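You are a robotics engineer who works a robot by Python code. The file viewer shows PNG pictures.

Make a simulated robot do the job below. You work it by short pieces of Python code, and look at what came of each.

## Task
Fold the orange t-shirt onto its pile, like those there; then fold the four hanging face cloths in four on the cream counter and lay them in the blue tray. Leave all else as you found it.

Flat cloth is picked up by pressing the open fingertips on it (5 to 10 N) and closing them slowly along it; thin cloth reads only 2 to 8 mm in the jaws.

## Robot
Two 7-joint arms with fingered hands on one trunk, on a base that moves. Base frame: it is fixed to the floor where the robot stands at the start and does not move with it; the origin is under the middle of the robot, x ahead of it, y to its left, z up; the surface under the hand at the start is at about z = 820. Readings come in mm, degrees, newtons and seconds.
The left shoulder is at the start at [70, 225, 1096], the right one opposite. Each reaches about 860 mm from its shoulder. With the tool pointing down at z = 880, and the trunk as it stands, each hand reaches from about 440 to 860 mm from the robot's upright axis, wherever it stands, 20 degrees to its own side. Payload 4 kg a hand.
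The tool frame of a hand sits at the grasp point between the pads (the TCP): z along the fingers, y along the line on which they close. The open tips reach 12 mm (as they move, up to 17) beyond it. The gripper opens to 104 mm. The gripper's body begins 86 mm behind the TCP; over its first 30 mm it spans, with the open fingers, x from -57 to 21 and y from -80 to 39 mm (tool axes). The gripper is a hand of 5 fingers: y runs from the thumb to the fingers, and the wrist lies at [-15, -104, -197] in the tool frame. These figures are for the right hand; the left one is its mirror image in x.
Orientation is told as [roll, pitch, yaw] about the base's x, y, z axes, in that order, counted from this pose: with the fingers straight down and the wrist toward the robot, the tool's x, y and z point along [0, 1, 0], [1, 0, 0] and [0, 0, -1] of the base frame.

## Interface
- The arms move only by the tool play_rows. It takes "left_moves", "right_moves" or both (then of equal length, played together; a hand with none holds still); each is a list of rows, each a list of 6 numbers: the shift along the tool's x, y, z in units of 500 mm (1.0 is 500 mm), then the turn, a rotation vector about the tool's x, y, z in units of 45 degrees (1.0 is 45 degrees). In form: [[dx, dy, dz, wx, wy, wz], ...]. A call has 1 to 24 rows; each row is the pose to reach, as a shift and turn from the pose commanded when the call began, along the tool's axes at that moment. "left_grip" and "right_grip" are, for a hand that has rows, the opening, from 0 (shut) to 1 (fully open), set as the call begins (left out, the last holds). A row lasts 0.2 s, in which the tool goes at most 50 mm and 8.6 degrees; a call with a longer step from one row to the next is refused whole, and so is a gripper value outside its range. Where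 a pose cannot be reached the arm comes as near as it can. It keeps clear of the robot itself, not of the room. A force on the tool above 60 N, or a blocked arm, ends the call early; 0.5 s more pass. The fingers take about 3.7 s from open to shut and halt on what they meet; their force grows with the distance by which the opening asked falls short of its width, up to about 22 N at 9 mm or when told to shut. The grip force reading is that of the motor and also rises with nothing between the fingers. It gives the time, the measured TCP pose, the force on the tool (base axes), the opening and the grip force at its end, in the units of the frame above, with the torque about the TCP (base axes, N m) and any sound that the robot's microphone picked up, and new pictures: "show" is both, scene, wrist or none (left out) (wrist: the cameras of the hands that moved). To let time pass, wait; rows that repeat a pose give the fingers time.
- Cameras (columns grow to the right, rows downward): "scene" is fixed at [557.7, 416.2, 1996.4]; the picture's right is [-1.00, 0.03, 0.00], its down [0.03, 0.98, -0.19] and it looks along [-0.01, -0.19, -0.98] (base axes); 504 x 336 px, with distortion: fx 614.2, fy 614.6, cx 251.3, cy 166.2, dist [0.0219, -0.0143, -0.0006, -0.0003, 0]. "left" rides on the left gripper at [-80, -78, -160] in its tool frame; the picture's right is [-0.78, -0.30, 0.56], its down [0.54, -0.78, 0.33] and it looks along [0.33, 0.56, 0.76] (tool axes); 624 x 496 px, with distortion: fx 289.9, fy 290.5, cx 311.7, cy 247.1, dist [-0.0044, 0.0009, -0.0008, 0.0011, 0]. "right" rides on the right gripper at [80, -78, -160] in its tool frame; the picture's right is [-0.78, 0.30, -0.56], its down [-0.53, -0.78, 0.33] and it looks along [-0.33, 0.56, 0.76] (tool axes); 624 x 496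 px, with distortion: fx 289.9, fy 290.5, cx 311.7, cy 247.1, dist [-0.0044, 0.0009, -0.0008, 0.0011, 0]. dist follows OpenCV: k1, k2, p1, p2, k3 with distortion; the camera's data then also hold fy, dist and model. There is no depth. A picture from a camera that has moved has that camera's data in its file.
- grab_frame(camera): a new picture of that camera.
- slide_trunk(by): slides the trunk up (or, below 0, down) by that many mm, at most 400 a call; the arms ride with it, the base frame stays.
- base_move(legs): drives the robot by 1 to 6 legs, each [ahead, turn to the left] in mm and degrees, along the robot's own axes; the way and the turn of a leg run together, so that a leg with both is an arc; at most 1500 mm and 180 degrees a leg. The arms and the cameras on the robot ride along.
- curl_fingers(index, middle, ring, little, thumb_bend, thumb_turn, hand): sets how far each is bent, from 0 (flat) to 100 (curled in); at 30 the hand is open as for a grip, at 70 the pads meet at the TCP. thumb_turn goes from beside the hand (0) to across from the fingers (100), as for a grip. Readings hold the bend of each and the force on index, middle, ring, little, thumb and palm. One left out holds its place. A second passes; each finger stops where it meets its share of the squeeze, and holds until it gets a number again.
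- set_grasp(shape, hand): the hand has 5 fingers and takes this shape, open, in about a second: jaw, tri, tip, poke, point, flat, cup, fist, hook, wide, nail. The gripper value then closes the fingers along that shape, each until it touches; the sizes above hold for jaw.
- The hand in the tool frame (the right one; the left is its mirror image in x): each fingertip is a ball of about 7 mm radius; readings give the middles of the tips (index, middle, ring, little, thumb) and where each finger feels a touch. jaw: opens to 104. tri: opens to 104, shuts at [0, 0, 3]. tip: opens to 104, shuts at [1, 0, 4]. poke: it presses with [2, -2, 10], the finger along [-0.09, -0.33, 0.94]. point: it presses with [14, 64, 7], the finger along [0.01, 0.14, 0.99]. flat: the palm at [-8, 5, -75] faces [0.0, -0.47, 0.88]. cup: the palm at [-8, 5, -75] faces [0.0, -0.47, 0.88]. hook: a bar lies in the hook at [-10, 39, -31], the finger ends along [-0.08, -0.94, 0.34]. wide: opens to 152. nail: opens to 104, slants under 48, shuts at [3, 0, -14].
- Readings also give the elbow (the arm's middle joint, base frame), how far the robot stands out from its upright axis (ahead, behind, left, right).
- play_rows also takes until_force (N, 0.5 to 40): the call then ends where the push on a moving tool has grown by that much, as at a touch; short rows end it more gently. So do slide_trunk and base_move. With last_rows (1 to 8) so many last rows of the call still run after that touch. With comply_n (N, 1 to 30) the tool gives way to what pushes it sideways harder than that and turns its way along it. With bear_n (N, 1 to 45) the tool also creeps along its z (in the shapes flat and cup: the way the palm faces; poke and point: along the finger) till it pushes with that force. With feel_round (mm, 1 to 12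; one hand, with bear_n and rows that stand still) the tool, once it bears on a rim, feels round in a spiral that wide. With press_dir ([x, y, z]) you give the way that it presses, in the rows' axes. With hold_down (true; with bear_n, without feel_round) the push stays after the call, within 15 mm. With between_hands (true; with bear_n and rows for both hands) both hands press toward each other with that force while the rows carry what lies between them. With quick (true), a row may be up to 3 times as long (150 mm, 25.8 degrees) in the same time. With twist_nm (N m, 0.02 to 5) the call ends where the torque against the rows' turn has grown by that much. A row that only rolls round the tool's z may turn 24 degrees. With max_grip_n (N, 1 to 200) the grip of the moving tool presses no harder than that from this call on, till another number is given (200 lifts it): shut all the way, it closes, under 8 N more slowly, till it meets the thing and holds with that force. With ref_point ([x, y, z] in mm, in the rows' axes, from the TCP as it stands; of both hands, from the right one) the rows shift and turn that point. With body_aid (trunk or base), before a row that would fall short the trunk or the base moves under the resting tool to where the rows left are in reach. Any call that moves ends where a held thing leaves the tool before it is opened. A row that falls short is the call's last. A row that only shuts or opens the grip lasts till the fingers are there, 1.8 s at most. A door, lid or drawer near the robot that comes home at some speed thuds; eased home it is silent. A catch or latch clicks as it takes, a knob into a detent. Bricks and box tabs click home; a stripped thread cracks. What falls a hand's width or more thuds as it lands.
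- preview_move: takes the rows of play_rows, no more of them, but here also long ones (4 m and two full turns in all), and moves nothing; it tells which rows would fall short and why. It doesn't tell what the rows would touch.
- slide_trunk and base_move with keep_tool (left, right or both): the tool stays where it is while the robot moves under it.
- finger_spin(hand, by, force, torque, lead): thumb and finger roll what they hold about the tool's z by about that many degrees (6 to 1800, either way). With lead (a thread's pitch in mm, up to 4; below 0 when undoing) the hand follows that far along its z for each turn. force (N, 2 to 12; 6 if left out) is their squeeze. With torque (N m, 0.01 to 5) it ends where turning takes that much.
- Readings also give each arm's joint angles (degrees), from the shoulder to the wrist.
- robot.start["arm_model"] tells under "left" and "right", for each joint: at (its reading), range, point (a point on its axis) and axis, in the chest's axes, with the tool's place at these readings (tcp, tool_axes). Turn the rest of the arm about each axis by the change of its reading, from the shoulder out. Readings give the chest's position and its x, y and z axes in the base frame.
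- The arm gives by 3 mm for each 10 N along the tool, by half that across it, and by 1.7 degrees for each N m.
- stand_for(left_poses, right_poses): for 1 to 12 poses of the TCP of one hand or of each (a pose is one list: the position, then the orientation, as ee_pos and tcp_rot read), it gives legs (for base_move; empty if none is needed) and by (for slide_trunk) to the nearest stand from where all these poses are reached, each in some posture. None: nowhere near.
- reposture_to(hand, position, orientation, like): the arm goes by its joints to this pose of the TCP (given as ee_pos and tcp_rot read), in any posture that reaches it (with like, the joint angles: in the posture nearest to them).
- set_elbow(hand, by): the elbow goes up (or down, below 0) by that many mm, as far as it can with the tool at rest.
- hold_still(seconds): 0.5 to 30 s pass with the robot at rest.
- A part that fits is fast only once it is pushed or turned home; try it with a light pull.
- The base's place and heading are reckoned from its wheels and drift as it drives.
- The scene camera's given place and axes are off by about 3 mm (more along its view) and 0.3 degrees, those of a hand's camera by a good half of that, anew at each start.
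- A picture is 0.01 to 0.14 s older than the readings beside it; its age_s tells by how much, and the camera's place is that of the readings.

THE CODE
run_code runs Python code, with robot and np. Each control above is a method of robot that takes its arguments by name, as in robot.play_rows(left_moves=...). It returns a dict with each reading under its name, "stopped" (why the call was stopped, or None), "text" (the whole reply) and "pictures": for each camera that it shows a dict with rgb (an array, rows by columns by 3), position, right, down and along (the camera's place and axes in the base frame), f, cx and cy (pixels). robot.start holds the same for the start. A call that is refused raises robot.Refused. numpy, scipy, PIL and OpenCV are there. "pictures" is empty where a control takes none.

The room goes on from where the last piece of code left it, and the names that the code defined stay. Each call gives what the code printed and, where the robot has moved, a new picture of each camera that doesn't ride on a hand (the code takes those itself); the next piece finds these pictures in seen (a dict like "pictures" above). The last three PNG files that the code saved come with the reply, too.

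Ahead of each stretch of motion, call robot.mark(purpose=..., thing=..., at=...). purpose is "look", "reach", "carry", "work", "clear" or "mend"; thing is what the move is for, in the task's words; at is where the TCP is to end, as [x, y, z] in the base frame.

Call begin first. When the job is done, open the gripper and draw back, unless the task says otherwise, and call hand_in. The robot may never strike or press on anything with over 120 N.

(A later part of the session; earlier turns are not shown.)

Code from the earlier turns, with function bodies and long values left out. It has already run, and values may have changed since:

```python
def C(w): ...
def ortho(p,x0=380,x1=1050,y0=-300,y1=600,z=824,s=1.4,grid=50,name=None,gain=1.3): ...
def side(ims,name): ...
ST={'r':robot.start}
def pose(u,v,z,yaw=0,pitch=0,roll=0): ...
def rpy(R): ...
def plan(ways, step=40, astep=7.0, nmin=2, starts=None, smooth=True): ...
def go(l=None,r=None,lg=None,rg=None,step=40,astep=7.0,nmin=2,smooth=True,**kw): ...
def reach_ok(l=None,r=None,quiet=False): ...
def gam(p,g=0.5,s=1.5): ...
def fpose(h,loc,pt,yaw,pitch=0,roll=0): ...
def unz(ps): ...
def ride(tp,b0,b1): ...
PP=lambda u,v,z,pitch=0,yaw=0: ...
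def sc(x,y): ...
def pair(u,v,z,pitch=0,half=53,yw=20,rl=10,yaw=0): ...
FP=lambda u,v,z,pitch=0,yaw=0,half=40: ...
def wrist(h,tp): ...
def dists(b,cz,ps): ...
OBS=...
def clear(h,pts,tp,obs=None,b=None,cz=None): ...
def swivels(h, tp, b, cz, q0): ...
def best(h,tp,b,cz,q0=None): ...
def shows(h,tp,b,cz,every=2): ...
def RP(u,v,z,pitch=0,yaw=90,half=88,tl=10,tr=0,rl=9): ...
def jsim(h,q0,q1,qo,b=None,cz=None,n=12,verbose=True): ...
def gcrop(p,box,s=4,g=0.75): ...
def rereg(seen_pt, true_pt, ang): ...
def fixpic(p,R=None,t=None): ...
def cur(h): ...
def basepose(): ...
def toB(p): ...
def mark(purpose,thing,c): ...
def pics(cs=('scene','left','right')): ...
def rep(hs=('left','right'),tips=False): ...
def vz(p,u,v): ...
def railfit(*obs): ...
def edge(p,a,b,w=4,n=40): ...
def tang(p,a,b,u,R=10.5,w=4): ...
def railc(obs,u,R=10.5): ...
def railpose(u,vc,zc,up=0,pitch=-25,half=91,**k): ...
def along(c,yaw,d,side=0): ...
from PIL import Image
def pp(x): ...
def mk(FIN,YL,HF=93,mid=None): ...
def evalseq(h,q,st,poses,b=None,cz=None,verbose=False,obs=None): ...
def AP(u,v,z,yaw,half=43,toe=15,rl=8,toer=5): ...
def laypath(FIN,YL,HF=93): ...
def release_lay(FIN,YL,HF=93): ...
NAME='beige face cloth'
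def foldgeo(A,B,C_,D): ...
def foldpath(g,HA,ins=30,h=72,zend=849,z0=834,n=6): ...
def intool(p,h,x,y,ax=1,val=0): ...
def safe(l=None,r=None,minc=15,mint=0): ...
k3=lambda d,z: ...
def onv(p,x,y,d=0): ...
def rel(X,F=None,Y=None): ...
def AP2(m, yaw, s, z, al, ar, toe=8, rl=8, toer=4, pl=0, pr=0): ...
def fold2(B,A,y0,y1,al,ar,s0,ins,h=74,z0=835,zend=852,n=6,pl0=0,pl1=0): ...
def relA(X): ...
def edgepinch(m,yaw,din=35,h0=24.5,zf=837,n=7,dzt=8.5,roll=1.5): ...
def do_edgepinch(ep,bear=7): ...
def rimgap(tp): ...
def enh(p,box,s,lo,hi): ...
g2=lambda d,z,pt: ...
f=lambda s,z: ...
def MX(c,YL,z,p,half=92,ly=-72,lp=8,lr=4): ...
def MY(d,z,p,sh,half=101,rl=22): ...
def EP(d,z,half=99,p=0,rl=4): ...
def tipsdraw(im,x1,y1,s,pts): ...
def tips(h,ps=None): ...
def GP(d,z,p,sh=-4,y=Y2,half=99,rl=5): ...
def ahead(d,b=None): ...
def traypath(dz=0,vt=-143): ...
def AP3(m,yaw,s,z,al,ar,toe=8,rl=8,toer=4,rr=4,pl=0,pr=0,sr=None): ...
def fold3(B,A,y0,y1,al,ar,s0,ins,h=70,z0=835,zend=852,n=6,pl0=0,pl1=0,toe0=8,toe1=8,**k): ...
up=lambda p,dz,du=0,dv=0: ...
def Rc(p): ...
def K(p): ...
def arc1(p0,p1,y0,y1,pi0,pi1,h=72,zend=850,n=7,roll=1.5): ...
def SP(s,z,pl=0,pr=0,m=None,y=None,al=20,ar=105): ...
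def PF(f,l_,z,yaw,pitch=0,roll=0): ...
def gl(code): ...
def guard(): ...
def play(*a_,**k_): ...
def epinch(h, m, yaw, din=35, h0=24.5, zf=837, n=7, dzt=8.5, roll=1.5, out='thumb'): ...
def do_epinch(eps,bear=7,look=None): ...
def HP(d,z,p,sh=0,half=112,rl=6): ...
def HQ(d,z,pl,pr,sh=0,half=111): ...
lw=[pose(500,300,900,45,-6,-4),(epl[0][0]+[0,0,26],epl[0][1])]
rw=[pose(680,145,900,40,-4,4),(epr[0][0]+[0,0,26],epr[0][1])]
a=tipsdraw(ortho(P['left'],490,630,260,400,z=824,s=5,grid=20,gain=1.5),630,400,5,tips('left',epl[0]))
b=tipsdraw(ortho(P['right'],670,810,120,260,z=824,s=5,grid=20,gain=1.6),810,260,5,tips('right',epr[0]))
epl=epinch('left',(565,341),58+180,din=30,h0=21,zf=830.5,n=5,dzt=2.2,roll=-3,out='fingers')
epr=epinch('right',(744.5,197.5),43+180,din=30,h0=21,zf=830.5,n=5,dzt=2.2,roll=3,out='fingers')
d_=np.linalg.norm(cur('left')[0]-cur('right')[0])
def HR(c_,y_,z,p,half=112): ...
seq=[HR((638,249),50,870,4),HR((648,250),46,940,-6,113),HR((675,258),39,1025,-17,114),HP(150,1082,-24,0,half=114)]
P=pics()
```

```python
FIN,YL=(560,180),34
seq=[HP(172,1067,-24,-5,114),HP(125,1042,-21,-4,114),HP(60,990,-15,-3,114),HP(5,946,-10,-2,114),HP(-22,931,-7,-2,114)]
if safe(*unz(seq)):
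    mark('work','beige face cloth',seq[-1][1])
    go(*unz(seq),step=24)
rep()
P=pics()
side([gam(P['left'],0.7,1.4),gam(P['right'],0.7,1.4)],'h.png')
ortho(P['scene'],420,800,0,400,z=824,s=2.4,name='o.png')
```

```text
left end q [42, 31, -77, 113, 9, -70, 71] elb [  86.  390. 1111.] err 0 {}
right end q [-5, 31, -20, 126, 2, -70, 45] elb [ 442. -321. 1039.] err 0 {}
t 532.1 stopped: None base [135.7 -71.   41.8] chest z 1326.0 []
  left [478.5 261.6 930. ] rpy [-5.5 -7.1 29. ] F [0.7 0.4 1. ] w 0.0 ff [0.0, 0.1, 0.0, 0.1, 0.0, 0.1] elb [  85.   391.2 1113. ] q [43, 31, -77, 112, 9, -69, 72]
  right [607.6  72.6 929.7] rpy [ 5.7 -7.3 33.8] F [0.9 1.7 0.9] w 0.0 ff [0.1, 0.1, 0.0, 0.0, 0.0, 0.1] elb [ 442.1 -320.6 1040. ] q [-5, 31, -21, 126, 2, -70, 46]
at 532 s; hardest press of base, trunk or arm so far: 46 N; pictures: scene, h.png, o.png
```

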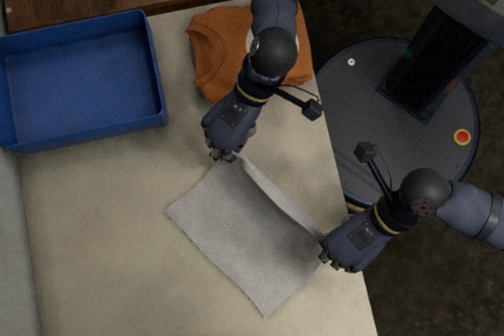

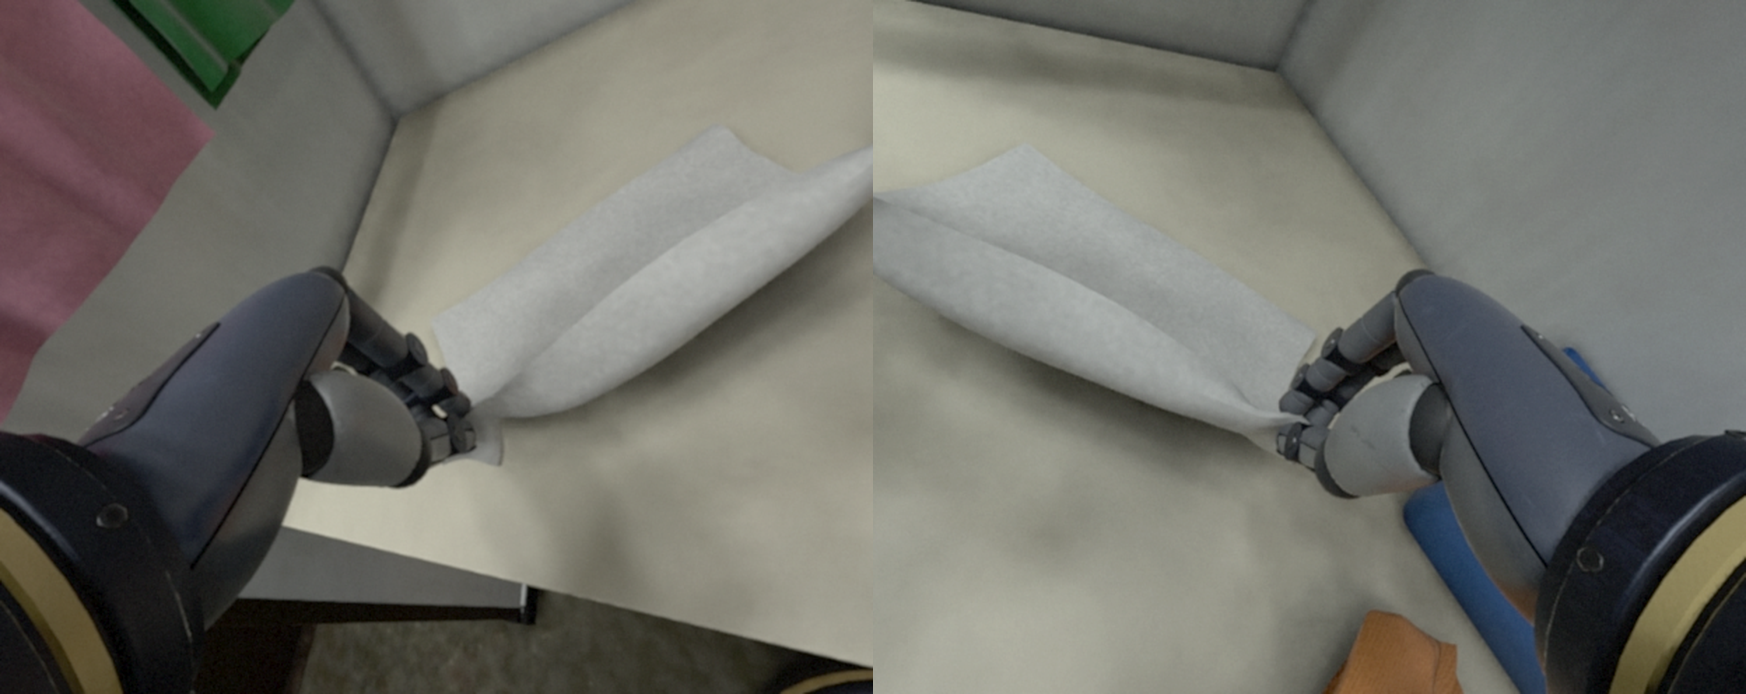

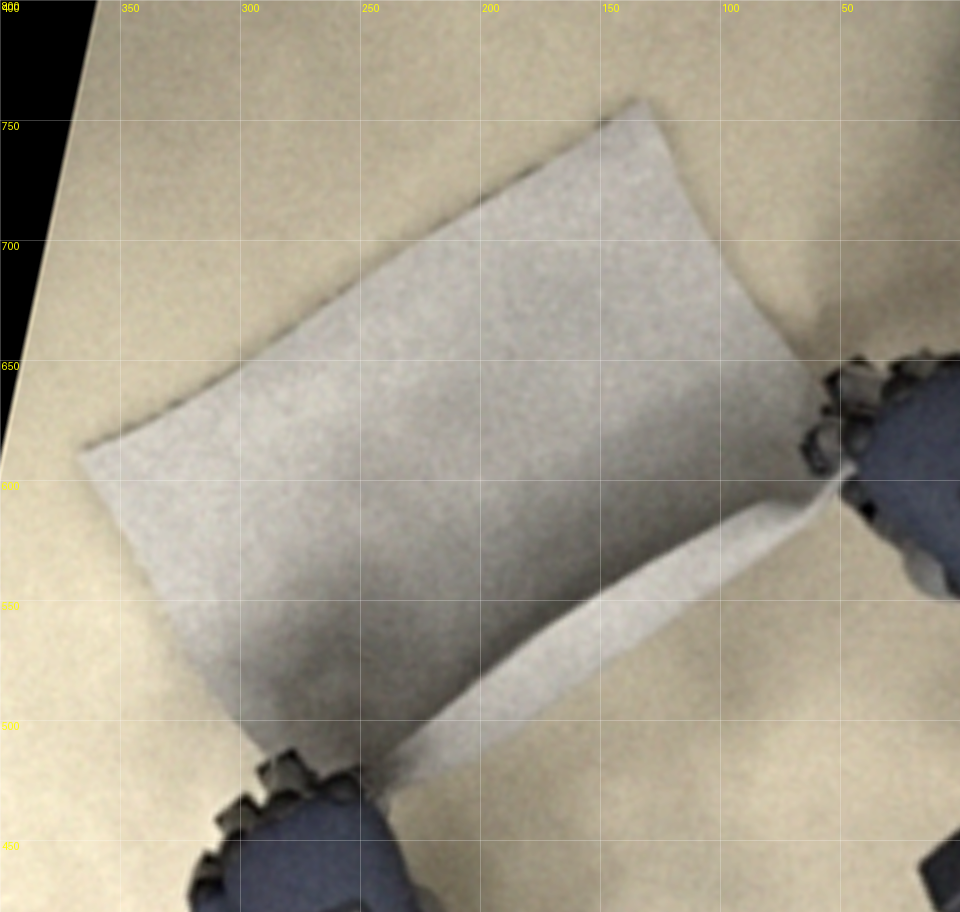

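```python
Bp,Ap,yp=(510,297),(656,63),32
qL=ST['r']['left_joint angles'];qR=ST['r']['right_joint angles']
for cz in (1326,1290):
  for toe in (10,20):
    eL=epinch('left',along(Bp,yp,14),yp-90+toe,din=36,h0=24.5,zf=832.6,n=6,dzt=4.4,roll=4)
    eR=epinch('right',along(Bp,yp,100),yp-90-6,din=42,h0=27.5,zf=832.6,n=7,dzt=4.6,roll=1.5,out='fingers')
    endL=pose(*along(Ap,yp,16,31),852,yp-90+toe,0,4);endR=pose(*along(Ap,yp,102,33),852,yp+84,-8,1.5)
    brL=pose(*along(Ap,yp,16,0),853,yp-90+toe,-6,4)
    print(cz,toe,evalseq('left',qL,cur('left'),[pose(520,290,900,-10,0,0),eL[0],eL[-1],endL,brL],cz=cz)[0])
    print('    ',evalseq('right',qR,cur('right'),[pose(700,170,900,50,0,0),pose(660,280,900,90,0,0),eR[0],eR[-1],endR],cz=cz)[0])
```

```text
1326 10 [(0, 33, 63, 'lowc'), (0, 44, 12, 'lowc'), (0, 43, 7, 'lowc'), (0, 9, 1, 'torso'), (0, 6, -6, 'torso')]
     [(0, 22, 68, 'torso'), (0, 42, 52, 'torso'), (0, 22, 20, 'torso'), (0, 19, 17, 'torso'), (0, 24, 25, 'torso')]
1326 20 [(0, 33, 63, 'lowc'), (0, 46, 23, 'lowc'), (0, 46, 19, 'lowc'), (0, 10, 6, 'torso'), (0, 9, 0, 'torso')]
     [(0, 22, 68, 'torso'), (0, 42, 52, 'torso'), (0, 22, 20, 'torso'), (0, 19, 17, 'torso'), (0, 24, 25, 'torso')]
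1290 10 [(0, 29, 63, 'lowc'), (0, 47, 10, 'lowc'), (0, 46, 6, 'lowc'), (0, 12, 9, 'torso'), (0, 10, 3, 'torso')]
     [(0, 17, 61, 'pile'), (0, 42, 53, 'torso'), (0, 25, 26, 'torso'), (0, 23, 24, 'torso'), (0, 27, 30, 'torso')]
1290 20 [(0, 29, 63, 'lowc'), (0, 49, 22, 'lowc'), (0, 49, 18, 'lowc'), (0, 14, 12, 'torso'), (0, 12, 7, 'torso')]
     [(0, 17, 61, 'pile'), (0, 42, 53, 'torso'), (0, 25, 26, 'torso'), (0, 23, 24, 'torso'), (0, 27, 30, 'torso')]
at 532 s; hardest press of base, trunk or arm so far: 46 N; pictures: none, as the robot has not moved
```

```python
F2,Y2=(685.5,250),32.1
def GP(d,z,p,sh=0,y=None,half=114,rl=5): return RP(*along(F2,Y2,d,sh),z,p,Y2 if y is None else y,half=half,rl=rl,tl=4)
seq=[GP(-126,936,-5,3,33.2),GP(-90,927,-3,2,32.6),GP(-57,904,-1,1),GP(-35,877,0),GP(-23,854,1),GP(-20,844,2)]
if safe(*unz(seq),mint=-5):
    mark('work','beige face cloth',seq[-1][1])
    go(*unz(seq),step=20)
rep()
P=pics()
side([gam(P['left'],0.7,1.4),gam(P['right'],0.7,1.4)],'h.png')
ortho(P['scene'],420,800,0,400,z=826,s=2.4,name='o.png')
```

```text
left end q [52, 10, -77, 60, 32, -47, 50] elb [ 209.  345. 1128.] err 0 {}
right end q [19, 23, -25, 84, 14, -61, 35] elb [ 508. -206. 1043.] err 1 {}
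t 534.7 stopped: None base [135.6 -70.9  41.8] chest z 1325.2 []
  left [608.4 335.6 843.9] rpy [-5.   2.  27.9] F [ 1.7  0.9 -1.3] w 0.0 ff [0.0, 0.0, 0.0, 0.0, 0.1, 0.1] elb [ 208.1  341.7 1125. ] q [52, 9, -75, 59, 31, -47, 48]
  right [728.6 143.5 843.9] rpy [ 5.   2.  32.4] F [-0.2  1.   0.4] w 0.0 ff [0.0, 0.1, 0.1, 0.0, 0.0, 0.0] elb [ 504.6 -203.6 1041. ] q [19, 23, -24, 84, 14, -61, 34]
at 535 s; hardest press of base, trunk or arm so far: 46 N; pictures: scene, h.png, o.png
```

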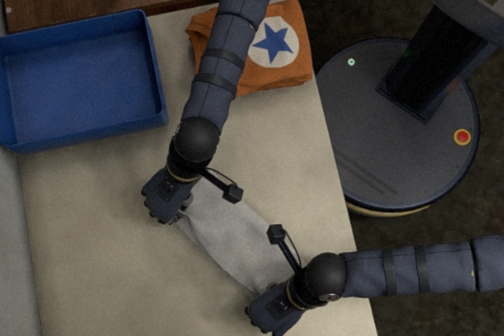

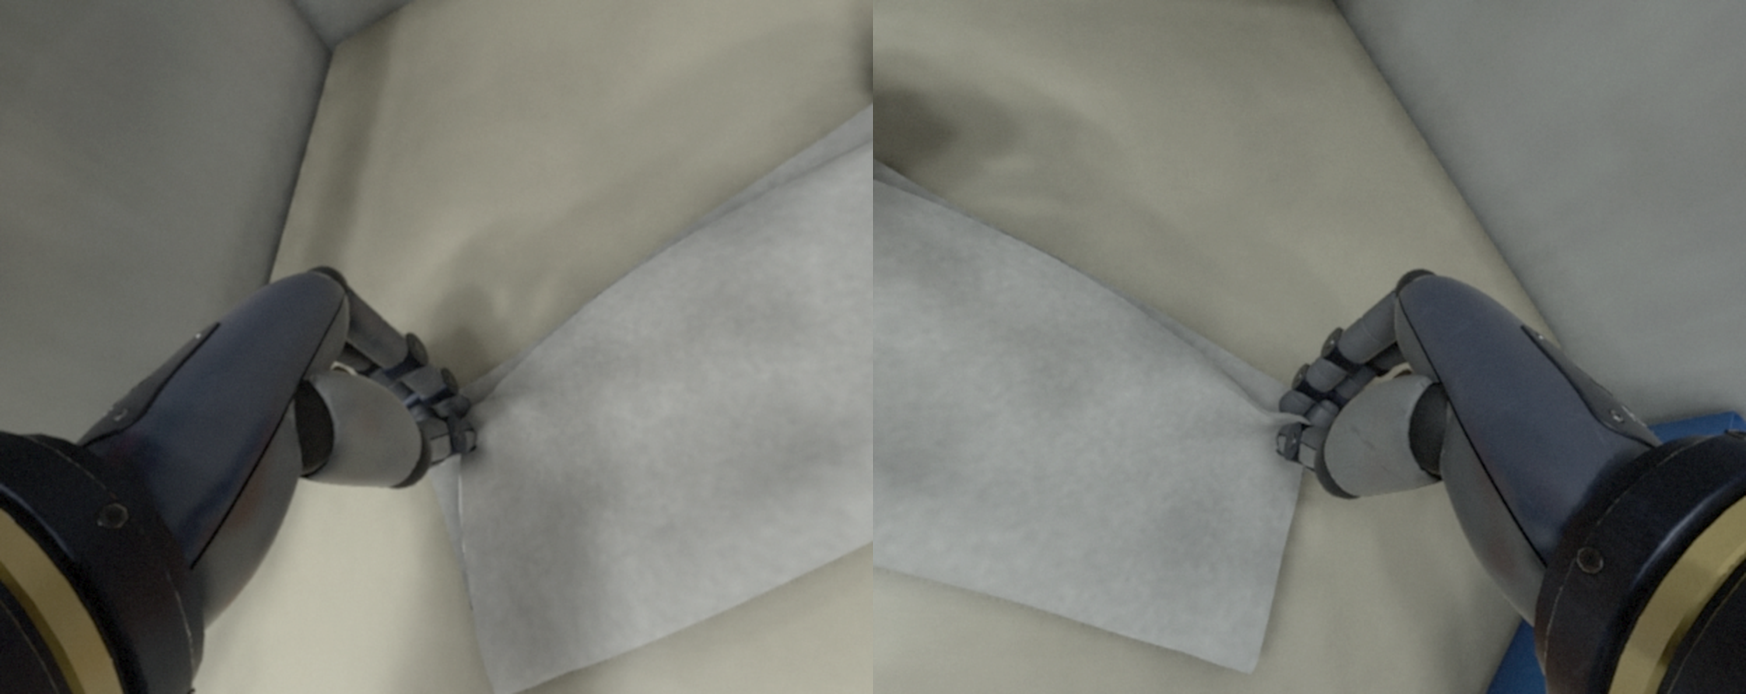

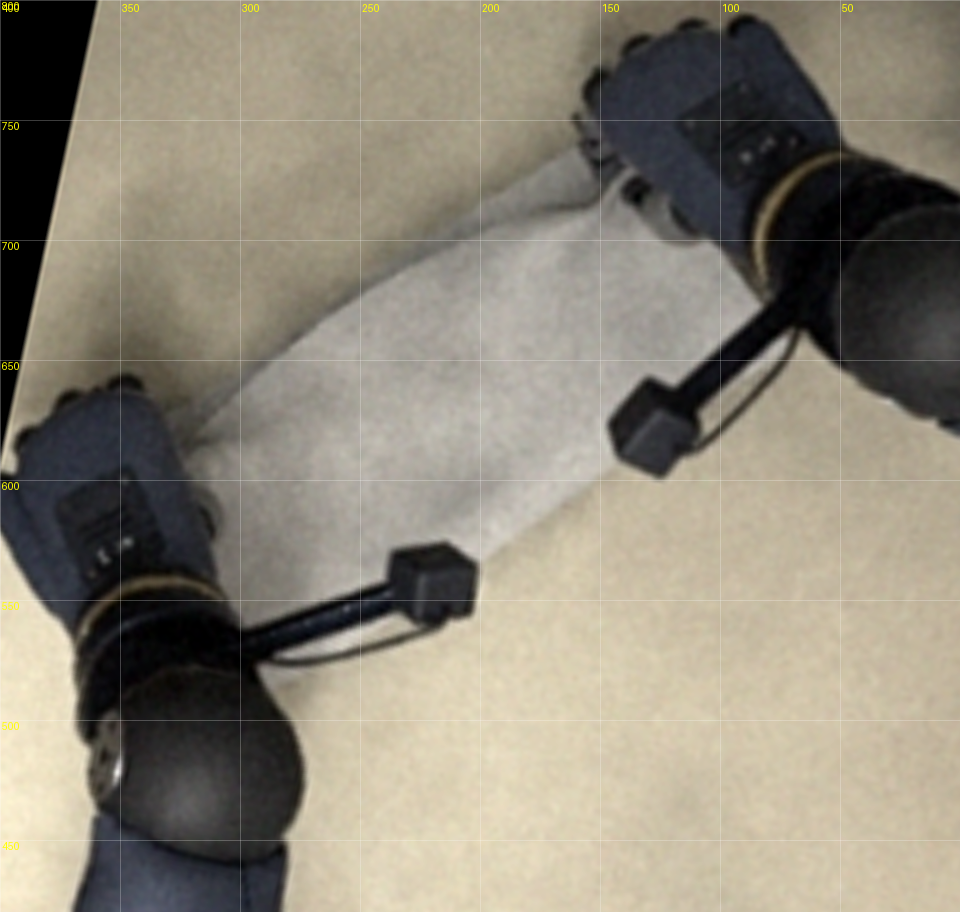

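```python
a=[GP(-19,843,2,6),GP(-13,843,2,6)];b=[GP(-2,845,0,6),GP(-2,882,-4,6)]
if safe(*unz(a+b),mint=-5):
    mark('clear','beige face cloth',b[-1][1])
    go(*unz(a[:1]),nmin=2)
    go(*unz(a[1:]),lg=0.22,rg=0.22,nmin=5)
    go(*unz(b),step=18)
rep()
P=pics()
side([gam(P['left'],0.7,1.4),gam(P['right'],0.7,1.4)],'h.png')
side([ortho(P['left'],460,800,20,400,z=826,s=2.3,gain=1.6),ortho(P['right'],460,800,20,400,z=826,s=2.3,gain=1.6)],'o.png')
```

```text
left end q [53, 12, -74, 66, 26, -48, 52] elb [ 199.  357. 1132.] err 0 {}
right end q [20, 23, -23, 89, 10, -61, 36] elb [ 509. -203. 1042.] err 0 {}
t 538.8 stopped: None base [135.7 -71.   41.8] chest z 1325.7 []
  left [619.8 351.3 881.5] rpy [-4.7 -4.  28. ] F [-0.  -0.1 -1.4] w 22.8 ff [0.1, 0.0, 0.1, 0.0, 0.0, 0.0] elb [ 199.2  357.  1133. ] q [53, 12, -75, 65, 26, -47, 52]
  right [742.2 156.8 883. ] rpy [ 5.3 -4.2 32.3] F [-0.3  1.2 -1.1] w 23.5 ff [0.0, 0.0, 0.0, 0.0, 0.1, 0.0] elb [ 510.3 -205.9 1045. ] q [20, 24, -24, 88, 11, -60, 36]
at 539 s; hardest press of base, trunk or arm so far: 46 N; pictures: scene, h.png, o.png
```

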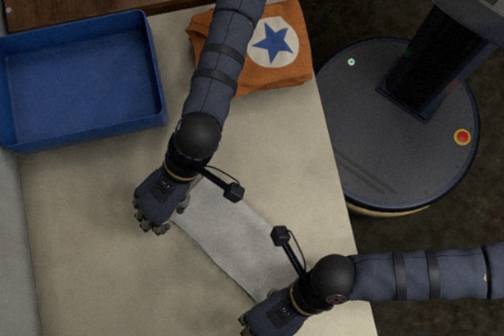

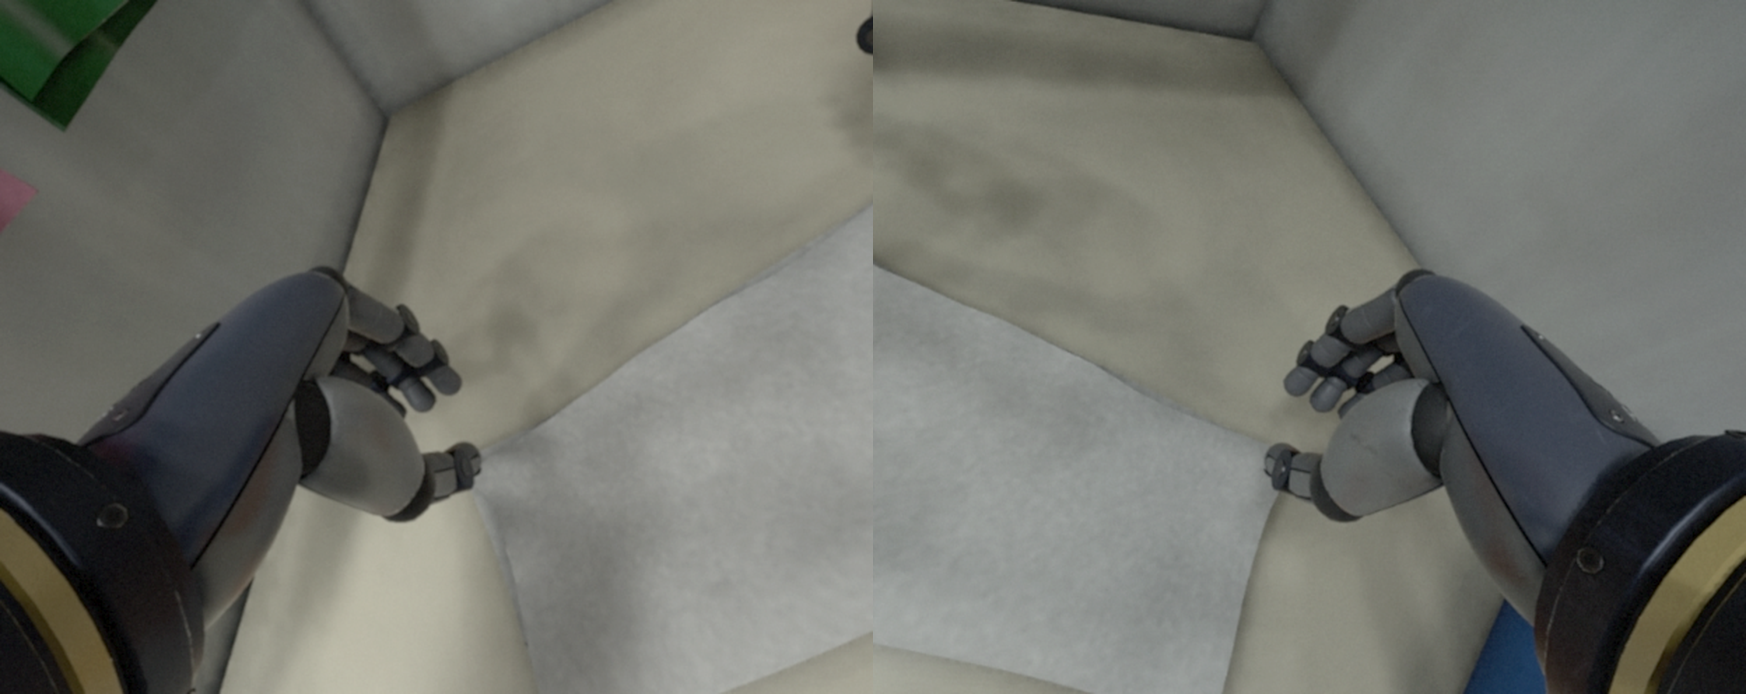

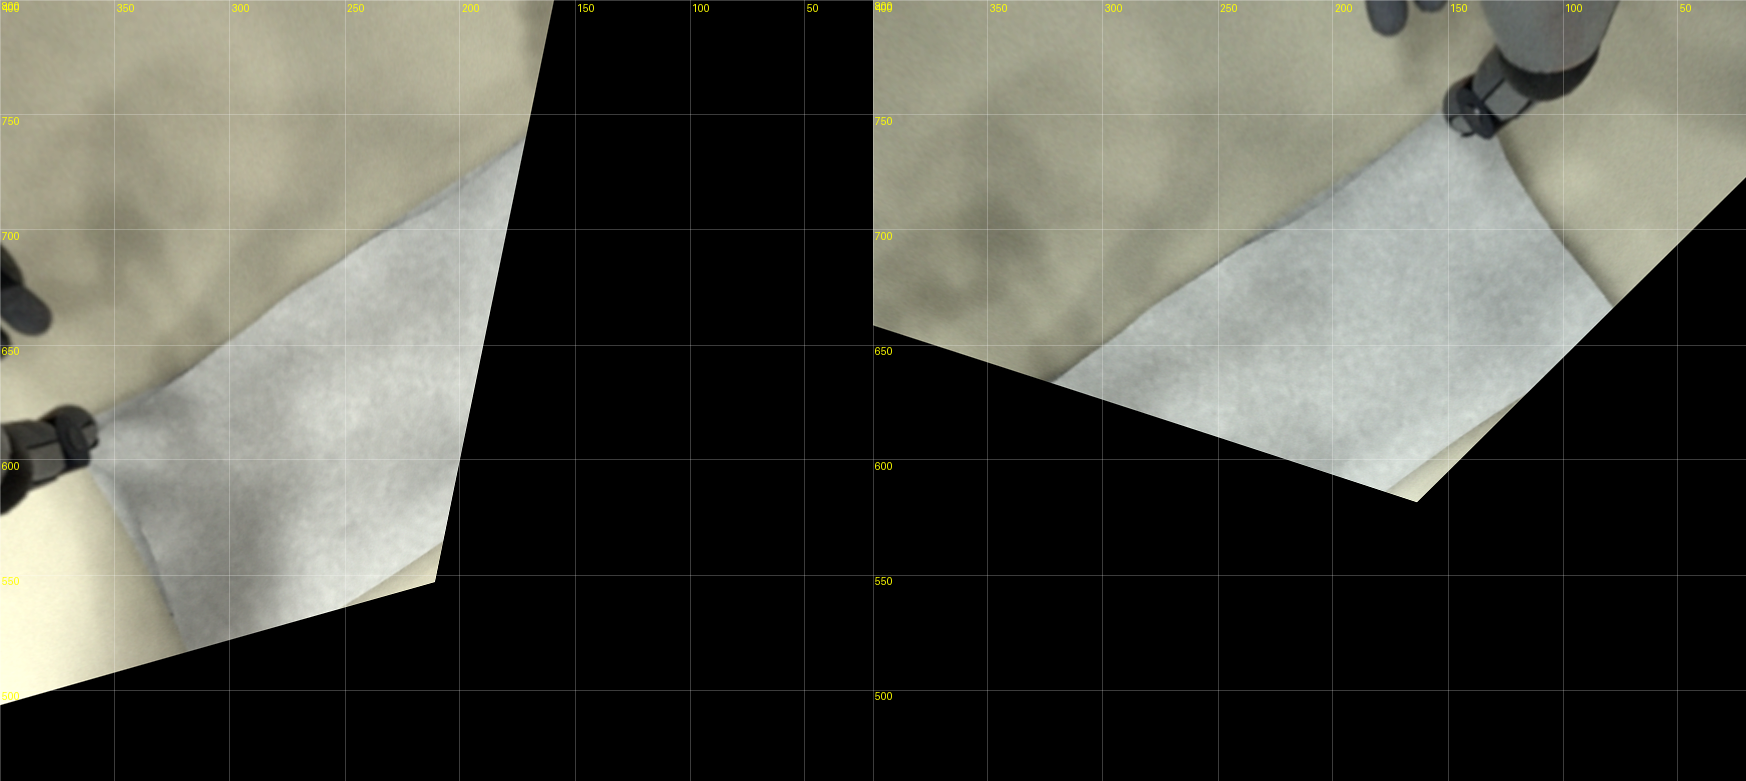

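```python
P=pics()
rep(['left','right'],tips=True)
ortho(P['scene'],400,900,-60,540,z=825,s=2,name='/tmp/a.png',gain=1.3)
Image.fromarray(P['scene']['rgb']).resize((1008,672),Image.LANCZOS).save('/tmp/b.png')
im=Image.new('RGB',(1248,496));im.paste(Image.fromarray(P['left']['rgb']),(0,0));im.paste(Image.fromarray(P['right']['rgb']),(624,0));im.save('/tmp/c.png')
print(OBS)
```

```text
t 538.8 stopped: None base [135.7 -71.   41.8] chest z 1325.7 []
  left [619.8 351.3 881.5] rpy [-4.7 -4.  28. ] F [-0.  -0.1 -1.4] w 22.8 ff [0.1, 0.0, 0.1, 0.0, 0.0, 0.0] elb [ 199.2  357.  1133. ] q [53, 12, -75, 65, 26, -47, 52]
    tips [[639.6, 354.8, 879.7], [631.3, 369.5, 878.2], [623.8, 385.2, 880.6], [617.4, 399.9, 891.3], [602.0, 342.3, 876.8]]
  right [742.2 156.8 883. ] rpy [ 5.3 -4.2 32.3] F [-0.3  1.2 -1.1] w 23.5 ff [0.0, 0.0, 0.0, 0.0, 0.1, 0.0] elb [ 510.3 -205.9 1045. ] q [20, 24, -24, 88, 11, -60, 36]
    tips [[755.1, 173.0, 880.8], [763.5, 157.7, 879.1], [771.6, 144.1, 881.1], [782.5, 130.9, 893.1], [725.7, 146.7, 878.9]]
{'wall': ((320, 535, 0), (1100, 700, 2500)), 'lowc': ((400, 443, 1030), (950, 535, 1175)), 'upc': ((680, 443, 1245), (950, 535, 1395)), 'counter': ((417, -262, 785), (1020, 535, 821)), 'back': ((1018, -900, 0), (1200, 700, 2500)), 'tray': ((715, -245, 821), (722, -26, 918)), 'fan': ((695, -620, 800), (1018, -295, 1250)), 'cab': ((480, -1200, 0), (1018, -268, 800)), 'upr': ((395, 447, 1370), (950, 535, 1392)), 'pile': ((418, -235, 821), (655, -35, 900)), 'trayL': ((715, -32, 821), (1018, -26, 918)), 'trayR': ((715, -245, 821), (1018, -238, 918))}
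at 539 s; hardest press of base, trunk or arm so far: 46 N; pictures: a.png, b.png, c.png
```

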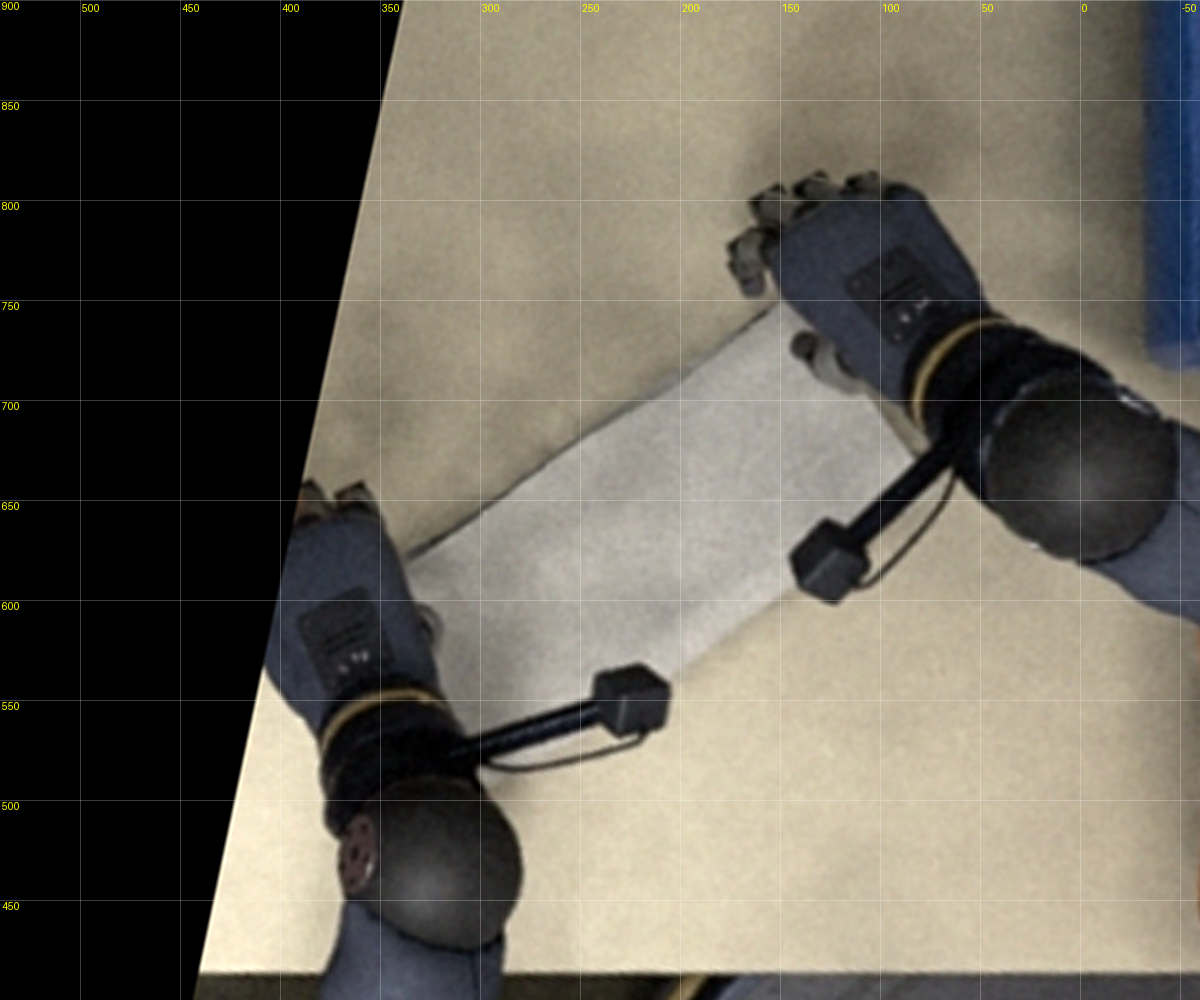

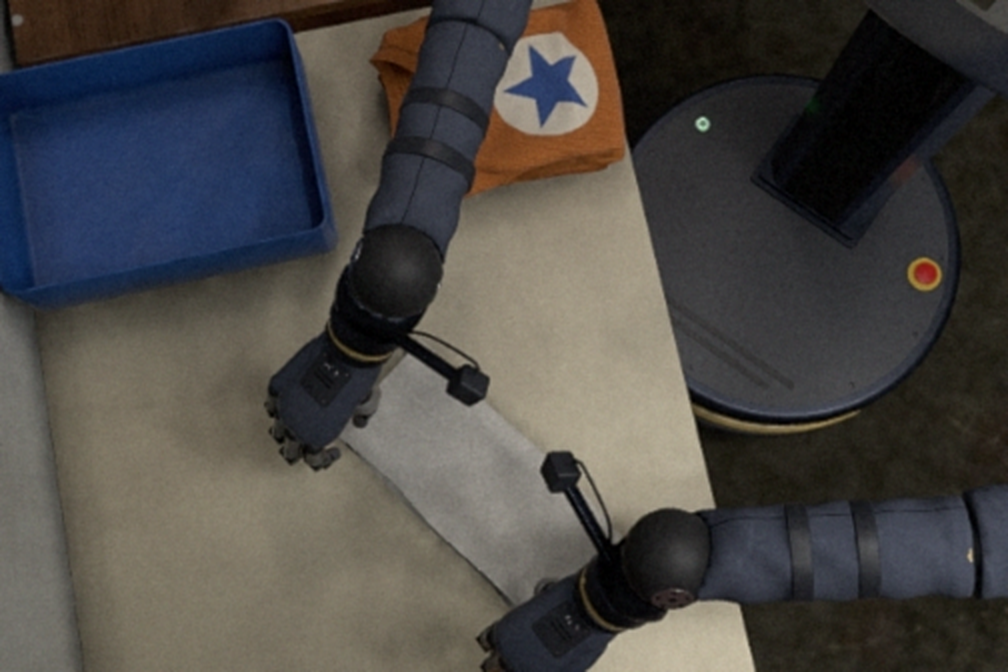

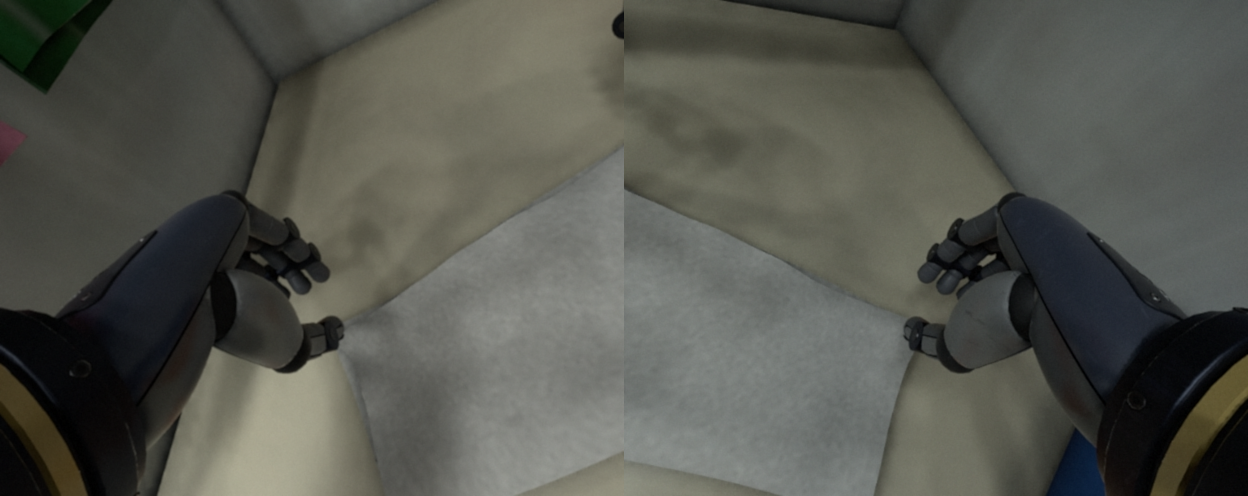

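```python
B_=(503,305);A_=(657,65);y0=29.5;y1=35
toe=18
eL=epinch('left',along(B_,y0,17),y0-90+toe,din=36,h0=24.5,zf=832.6,n=6,dzt=4.4,roll=4)
eR=epinch('right',along(B_,y0,98),y0-94,din=40,h0=27.5,zf=832.6,n=6,dzt=4.6,roll=1.5,out='fingers')
def upz(p,dz): return (p[0]+[0,0,dz],p[1])
Lw=[pose(560,320,900,5,-4,0),pose(530,305,893,-22,-4,3),upz(eL[0],22)]
Rw=[pose(705,175,900,55,-2,3),pose(650,270,897,92,0,2),upz(eR[0],22)]
print(eL[0][0],eR[0][0],rpy(eL[0][1]),rpy(eR[0][1]))
print(safe(Lw,Rw,minc=10))
# hand-to-hand distance along the way
pl=plan({'left':Lw,'right':Rw})
def handpts(h,ps,w=24):
    p,R=ps;sx=1 if h=='right' else -1
    L=[((6*sx,w,3),8),((-11*sx,w,4),8),((-28*sx,w,0),8),((-43*sx,w,-19),8),((0,-w,2),8),((-17*sx,35,-45),38),((-17*sx,0,-85),42),((-15*sx,-50,-130),42),((-15*sx,-104,-197),50),((80*sx,-78,-160),25),((40*sx,-65,-145),10),((5*sx,-40,-45),18)]
    return [(p+R@np.array(c),r) for c,r in L]
def hgap(a,b): return min(np.linalg.norm(c1-c2)-r1-r2 for c1,r1 in handpts('left',a) for c2,r2 in handpts('right',b))
print([round(hgap(a,b)) for a,b in zip(pl['left'],pl['right'])], [round(hgap(a,b)) for a,b in zip(eL,eR)])
```

```text
[526.1 305.7 833.9] [593.6 342.2 833.8] [  4.   -5.2 -42.5] [  1.5   4.8 115.5]
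left end q [58, 25, -89, 70, 102, -36, -59] elb [ 151.  408. 1164.] err 0 {'lowc': 8}
right end q [52, 1, -49, 38, 65, -60, -56] elb [ 530.   -6. 1132.] err 0 {'torso': 23}
False
[61, 73, 85, 97, 105, 98, 77, 57, 39, 23, 12, 7, -2, -7] [-7, -7, -8, -8, -9, -9, -9, -9, -9, -9]
at 539 s; hardest press of base, trunk or arm so far: 46 N; pictures: none, as the robot has not moved
```

```python
toe=19
eL=epinch('left',along(B_,y0,14),y0-90+toe,din=36,h0=24.5,zf=832.6,n=6,dzt=4.4,roll=5)
eR=epinch('right',along(B_,y0,104),y0-94,din=40,h0=27.5,zf=832.6,n=6,dzt=4.6,roll=2,out='fingers')
Lw=[pose(560,320,900,5,-4,0),pose(527,303,890,-24,-4,3),upz(eL[0],20)]
Rw=[pose(712,178,900,55,-2,3),pose(662,272,897,92,0,2),upz(eR[0],20)]
ok=safe(Lw,Rw,minc=8);print(ok)
pl=plan({'left':Lw,'right':Rw});print([round(hgap(a,b)) for a,b in zip(pl['left'],pl['right'])], [round(hgap(a,b)) for a,b in zip(eL,eR)])
print(reach_ok(Lw+[eL[0],eL[-1]],Rw+[eR[0],eR[-1]]))
if ok:
    mark('reach',NAME,eL[0])
    go(Lw,Rw,lg=0.33,rg=0.39)
    rep(tips=True)
    P=pics()
    ortho(P['scene'],400,900,-60,540,z=825,s=2,name='/tmp/a.png',gain=1.3)
    im=Image.new('RGB',(1248,496));im.paste(gam(P['left'],0.7,1),(0,0));im.paste(gam(P['right'],0.7,1),(624,0));im.save('/tmp/c.png')
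```

```text
left end q [58, 26, -91, 72, 99, -33, -56] elb [ 147.  411. 1166.] err 0 {'lowc': 13}
right end q [53, -1, -48, 32, 66, -60, -59] elb [ 527.    5. 1139.] err 0 {'torso': 21}
True
[61, 74, 88, 101, 111, 104, 85, 68, 53, 39, 27, 20, 8, 3] [3, 2, 1, 1, 0, 0, 0, 0, 0, 0]
True
t 542.2 stopped: None base [135.6 -70.9  41.8] chest z 1325.2 []
  left [524.  303.  854.5] rpy [  4.8  -5.3 -41.3] F [-0.1 -0.1  1.3] w 33.3 ff [0.0, 0.0, 0.1, 0.0, 0.0, 0.0] elb [ 146.7  410.  1164. ] q [58, 26, -90, 72, 99, -33, -56]
    tips [[538.4, 282.1, 851.9], [549.8, 295.5, 853.4], [560.8, 307.6, 859.1], [570.2, 318.1, 872.6], [505.6, 319.7, 849.7]]
  right [597.9 345.4 852.5] rpy [  2.1   4.8 115.6] F [1.1 0.7 0.5] w 39.1 ff [0.0, 0.1, 0.0, 0.0, 0.0, 0.1] elb [ 522.1    8.8 1141. ] q [54, -2, -46, 31, 64, -60, -60]
    tips [[581.2, 366.9, 846.6], [596.5, 374.4, 845.2], [610.2, 382.5, 849.2], [623.0, 391.2, 860.2], [609.3, 319.7, 851.6]]
at 542 s; hardest press of base, trunk or arm so far: 46 N; pictures: scene, a.png, c.png
```

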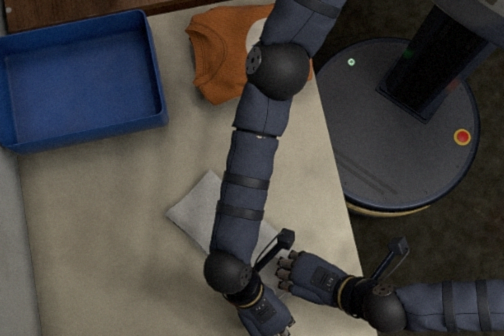

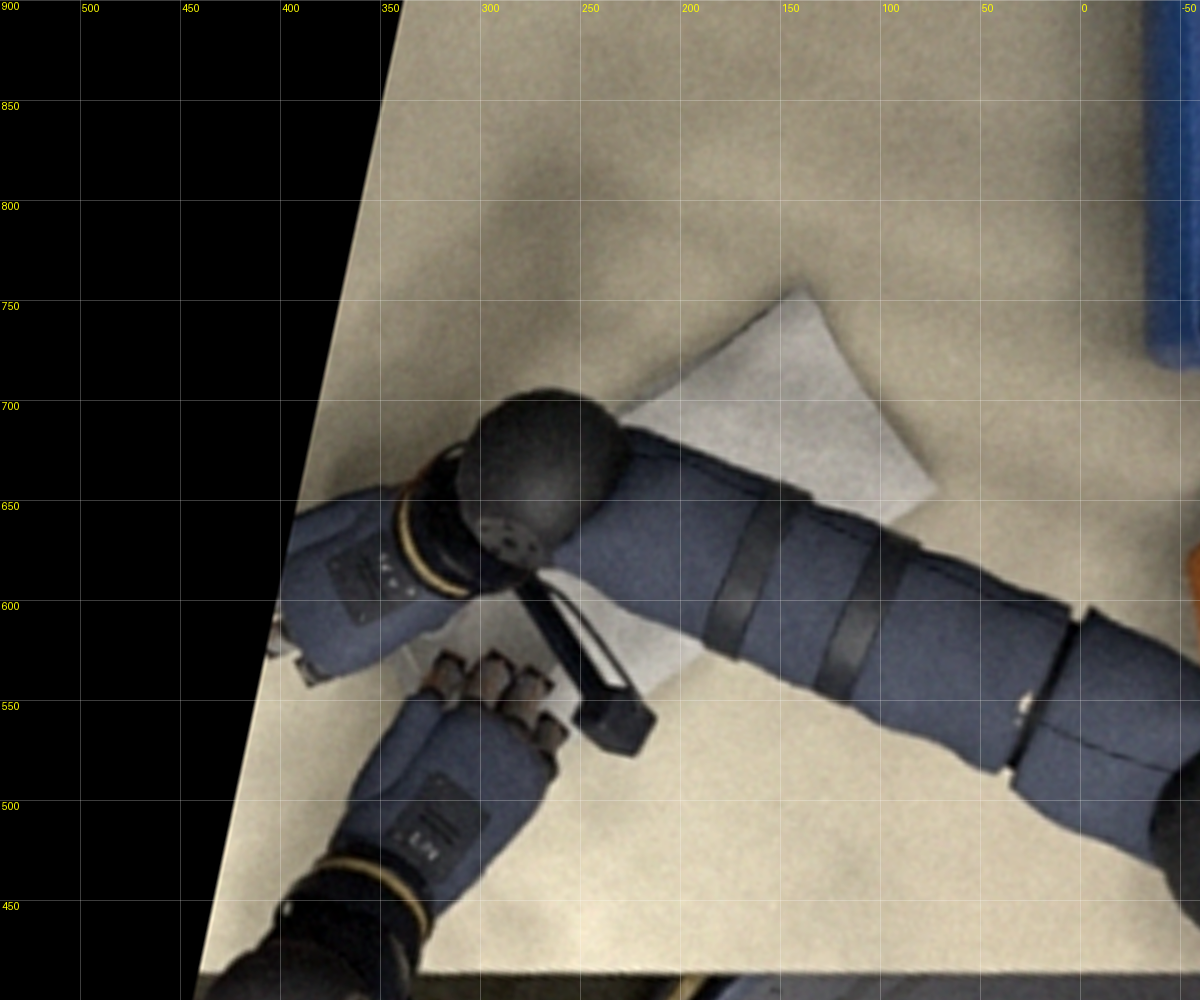

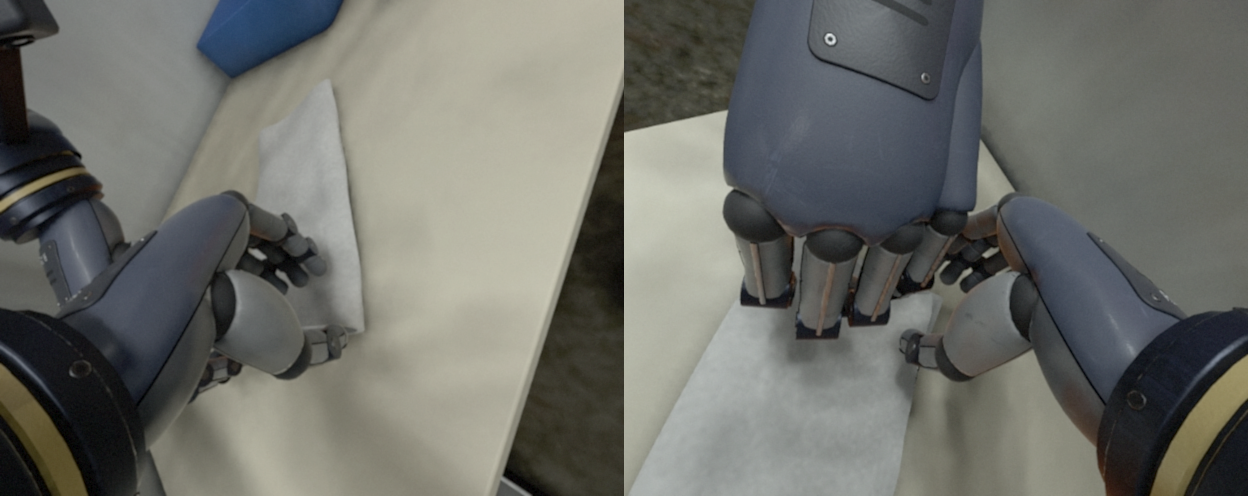

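```python
ims=[]
for c in ('left','right'):
    im=ortho(P[c],460,680,220,420,z=825,s=3,grid=20,gain=2.0)
    tipsdraw(im,680,420,3,tips('left',eL[0])+tips('right',eR[0]))
    ims.append(im)
im=Image.new('RGB',(1200,660));im.paste(ims[0],(0,0));im.paste(ims[1],(600,0));im.save('/tmp/a.png')
```

```text
at 542 s; hardest press of base, trunk or arm so far: 46 N; pictures: a.png
```

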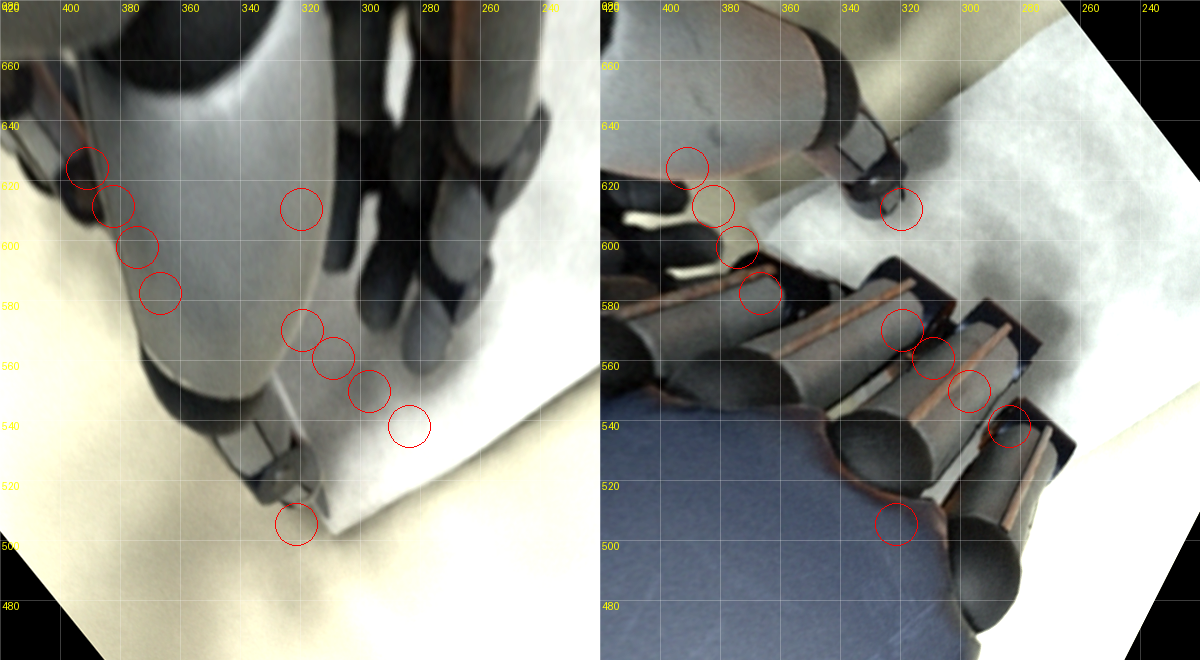

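```python
eL=epinch('left',along(B_,y0,16,1),y0-90+toe,din=36,h0=24.5,zf=832.6,n=6,dzt=4.4,roll=4.5)
eR=epinch('right',along(B_,y0,104,1),y0-94,din=40,h0=27.5,zf=832.6,n=6,dzt=4.6,roll=2,out='fingers')
mark('work',NAME,eL[-1])
do_epinch({'left':eL,'right':eR})
P=pics(('left','right'))
side([gam(P['left'],0.7,1),gam(P['right'],0.7,1)],'/tmp/c.png')
```

```text
t 544.3 stopped: None base [135.6 -70.9  41.8] chest z 1325.7 []
  left [525.6 306.3 834.6] rpy [  4.6  -5.1 -41.6] F [-1.9 -0.1  7.9] w 34.0 ff [0.0, 0.0, 0.1, 0.1, 5.4, 0.0] elb [ 153.2  398.2 1151. ] q [56, 23, -88, 66, 102, -34, -62]
    tips [[539.8, 285.4, 832.0], [551.4, 298.7, 833.4], [562.4, 310.7, 839.0], [572.0, 321.2, 852.5], [506.8, 324.2, 828.9]]
  right [597.1 345.6 833.1] rpy [  1.9   4.8 115.5] F [1.7 1.8 5.8] w 42.5 ff [0.9, 1.1, 0.0, 0.1, 0.0, 0.0] elb [ 515.5   24.7 1154. ] q [56, -5, -52, 20, 74, -55, -66]
    tips [[580.5, 367.1, 827.1], [595.8, 374.6, 825.9], [609.5, 382.7, 829.9], [622.2, 391.3, 841.0], [610.2, 319.8, 833.6]]
t 546.2 stopped: None base [135.7 -71.   41.8] chest z 1325.8 []
  left [536.8 296.2 836.5] rpy [  4.8 -15.1 -41.6] F [-1.6  2.8  8.1] w 0.0 ff [0.0, 0.0, 0.1, 0.0, 3.8, 0.0] elb [ 137.3  382.4 1122. ] q [48, 23, -78, 63, 111, -35, -78]
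    tips [[538.9, 289.3, 832.6], [548.3, 301.9, 833.9], [557.1, 314.7, 838.1], [562.6, 327.9, 851.7], [528.4, 304.9, 829.1]]
  right [603.9 330.9 833.8] rpy [  2.1  14.3 115.7] F [0.4 4.4 8.1] w 0.3 ff [5.8, 0.0, 0.0, 0.1, 0.0, 0.1] elb [ 502.    51.3 1177. ] q [60, -10, -56, 11, 70, -58, -63]
    tips [[596.6, 333.4, 827.2], [611.1, 341.3, 828.2], [627.7, 343.0, 831.2], [640.2, 355.1, 843.2], [610.7, 317.6, 834.1]]
at 547 s; hardest press of base, trunk or arm so far: 46 N; pictures: scene, c.png
```

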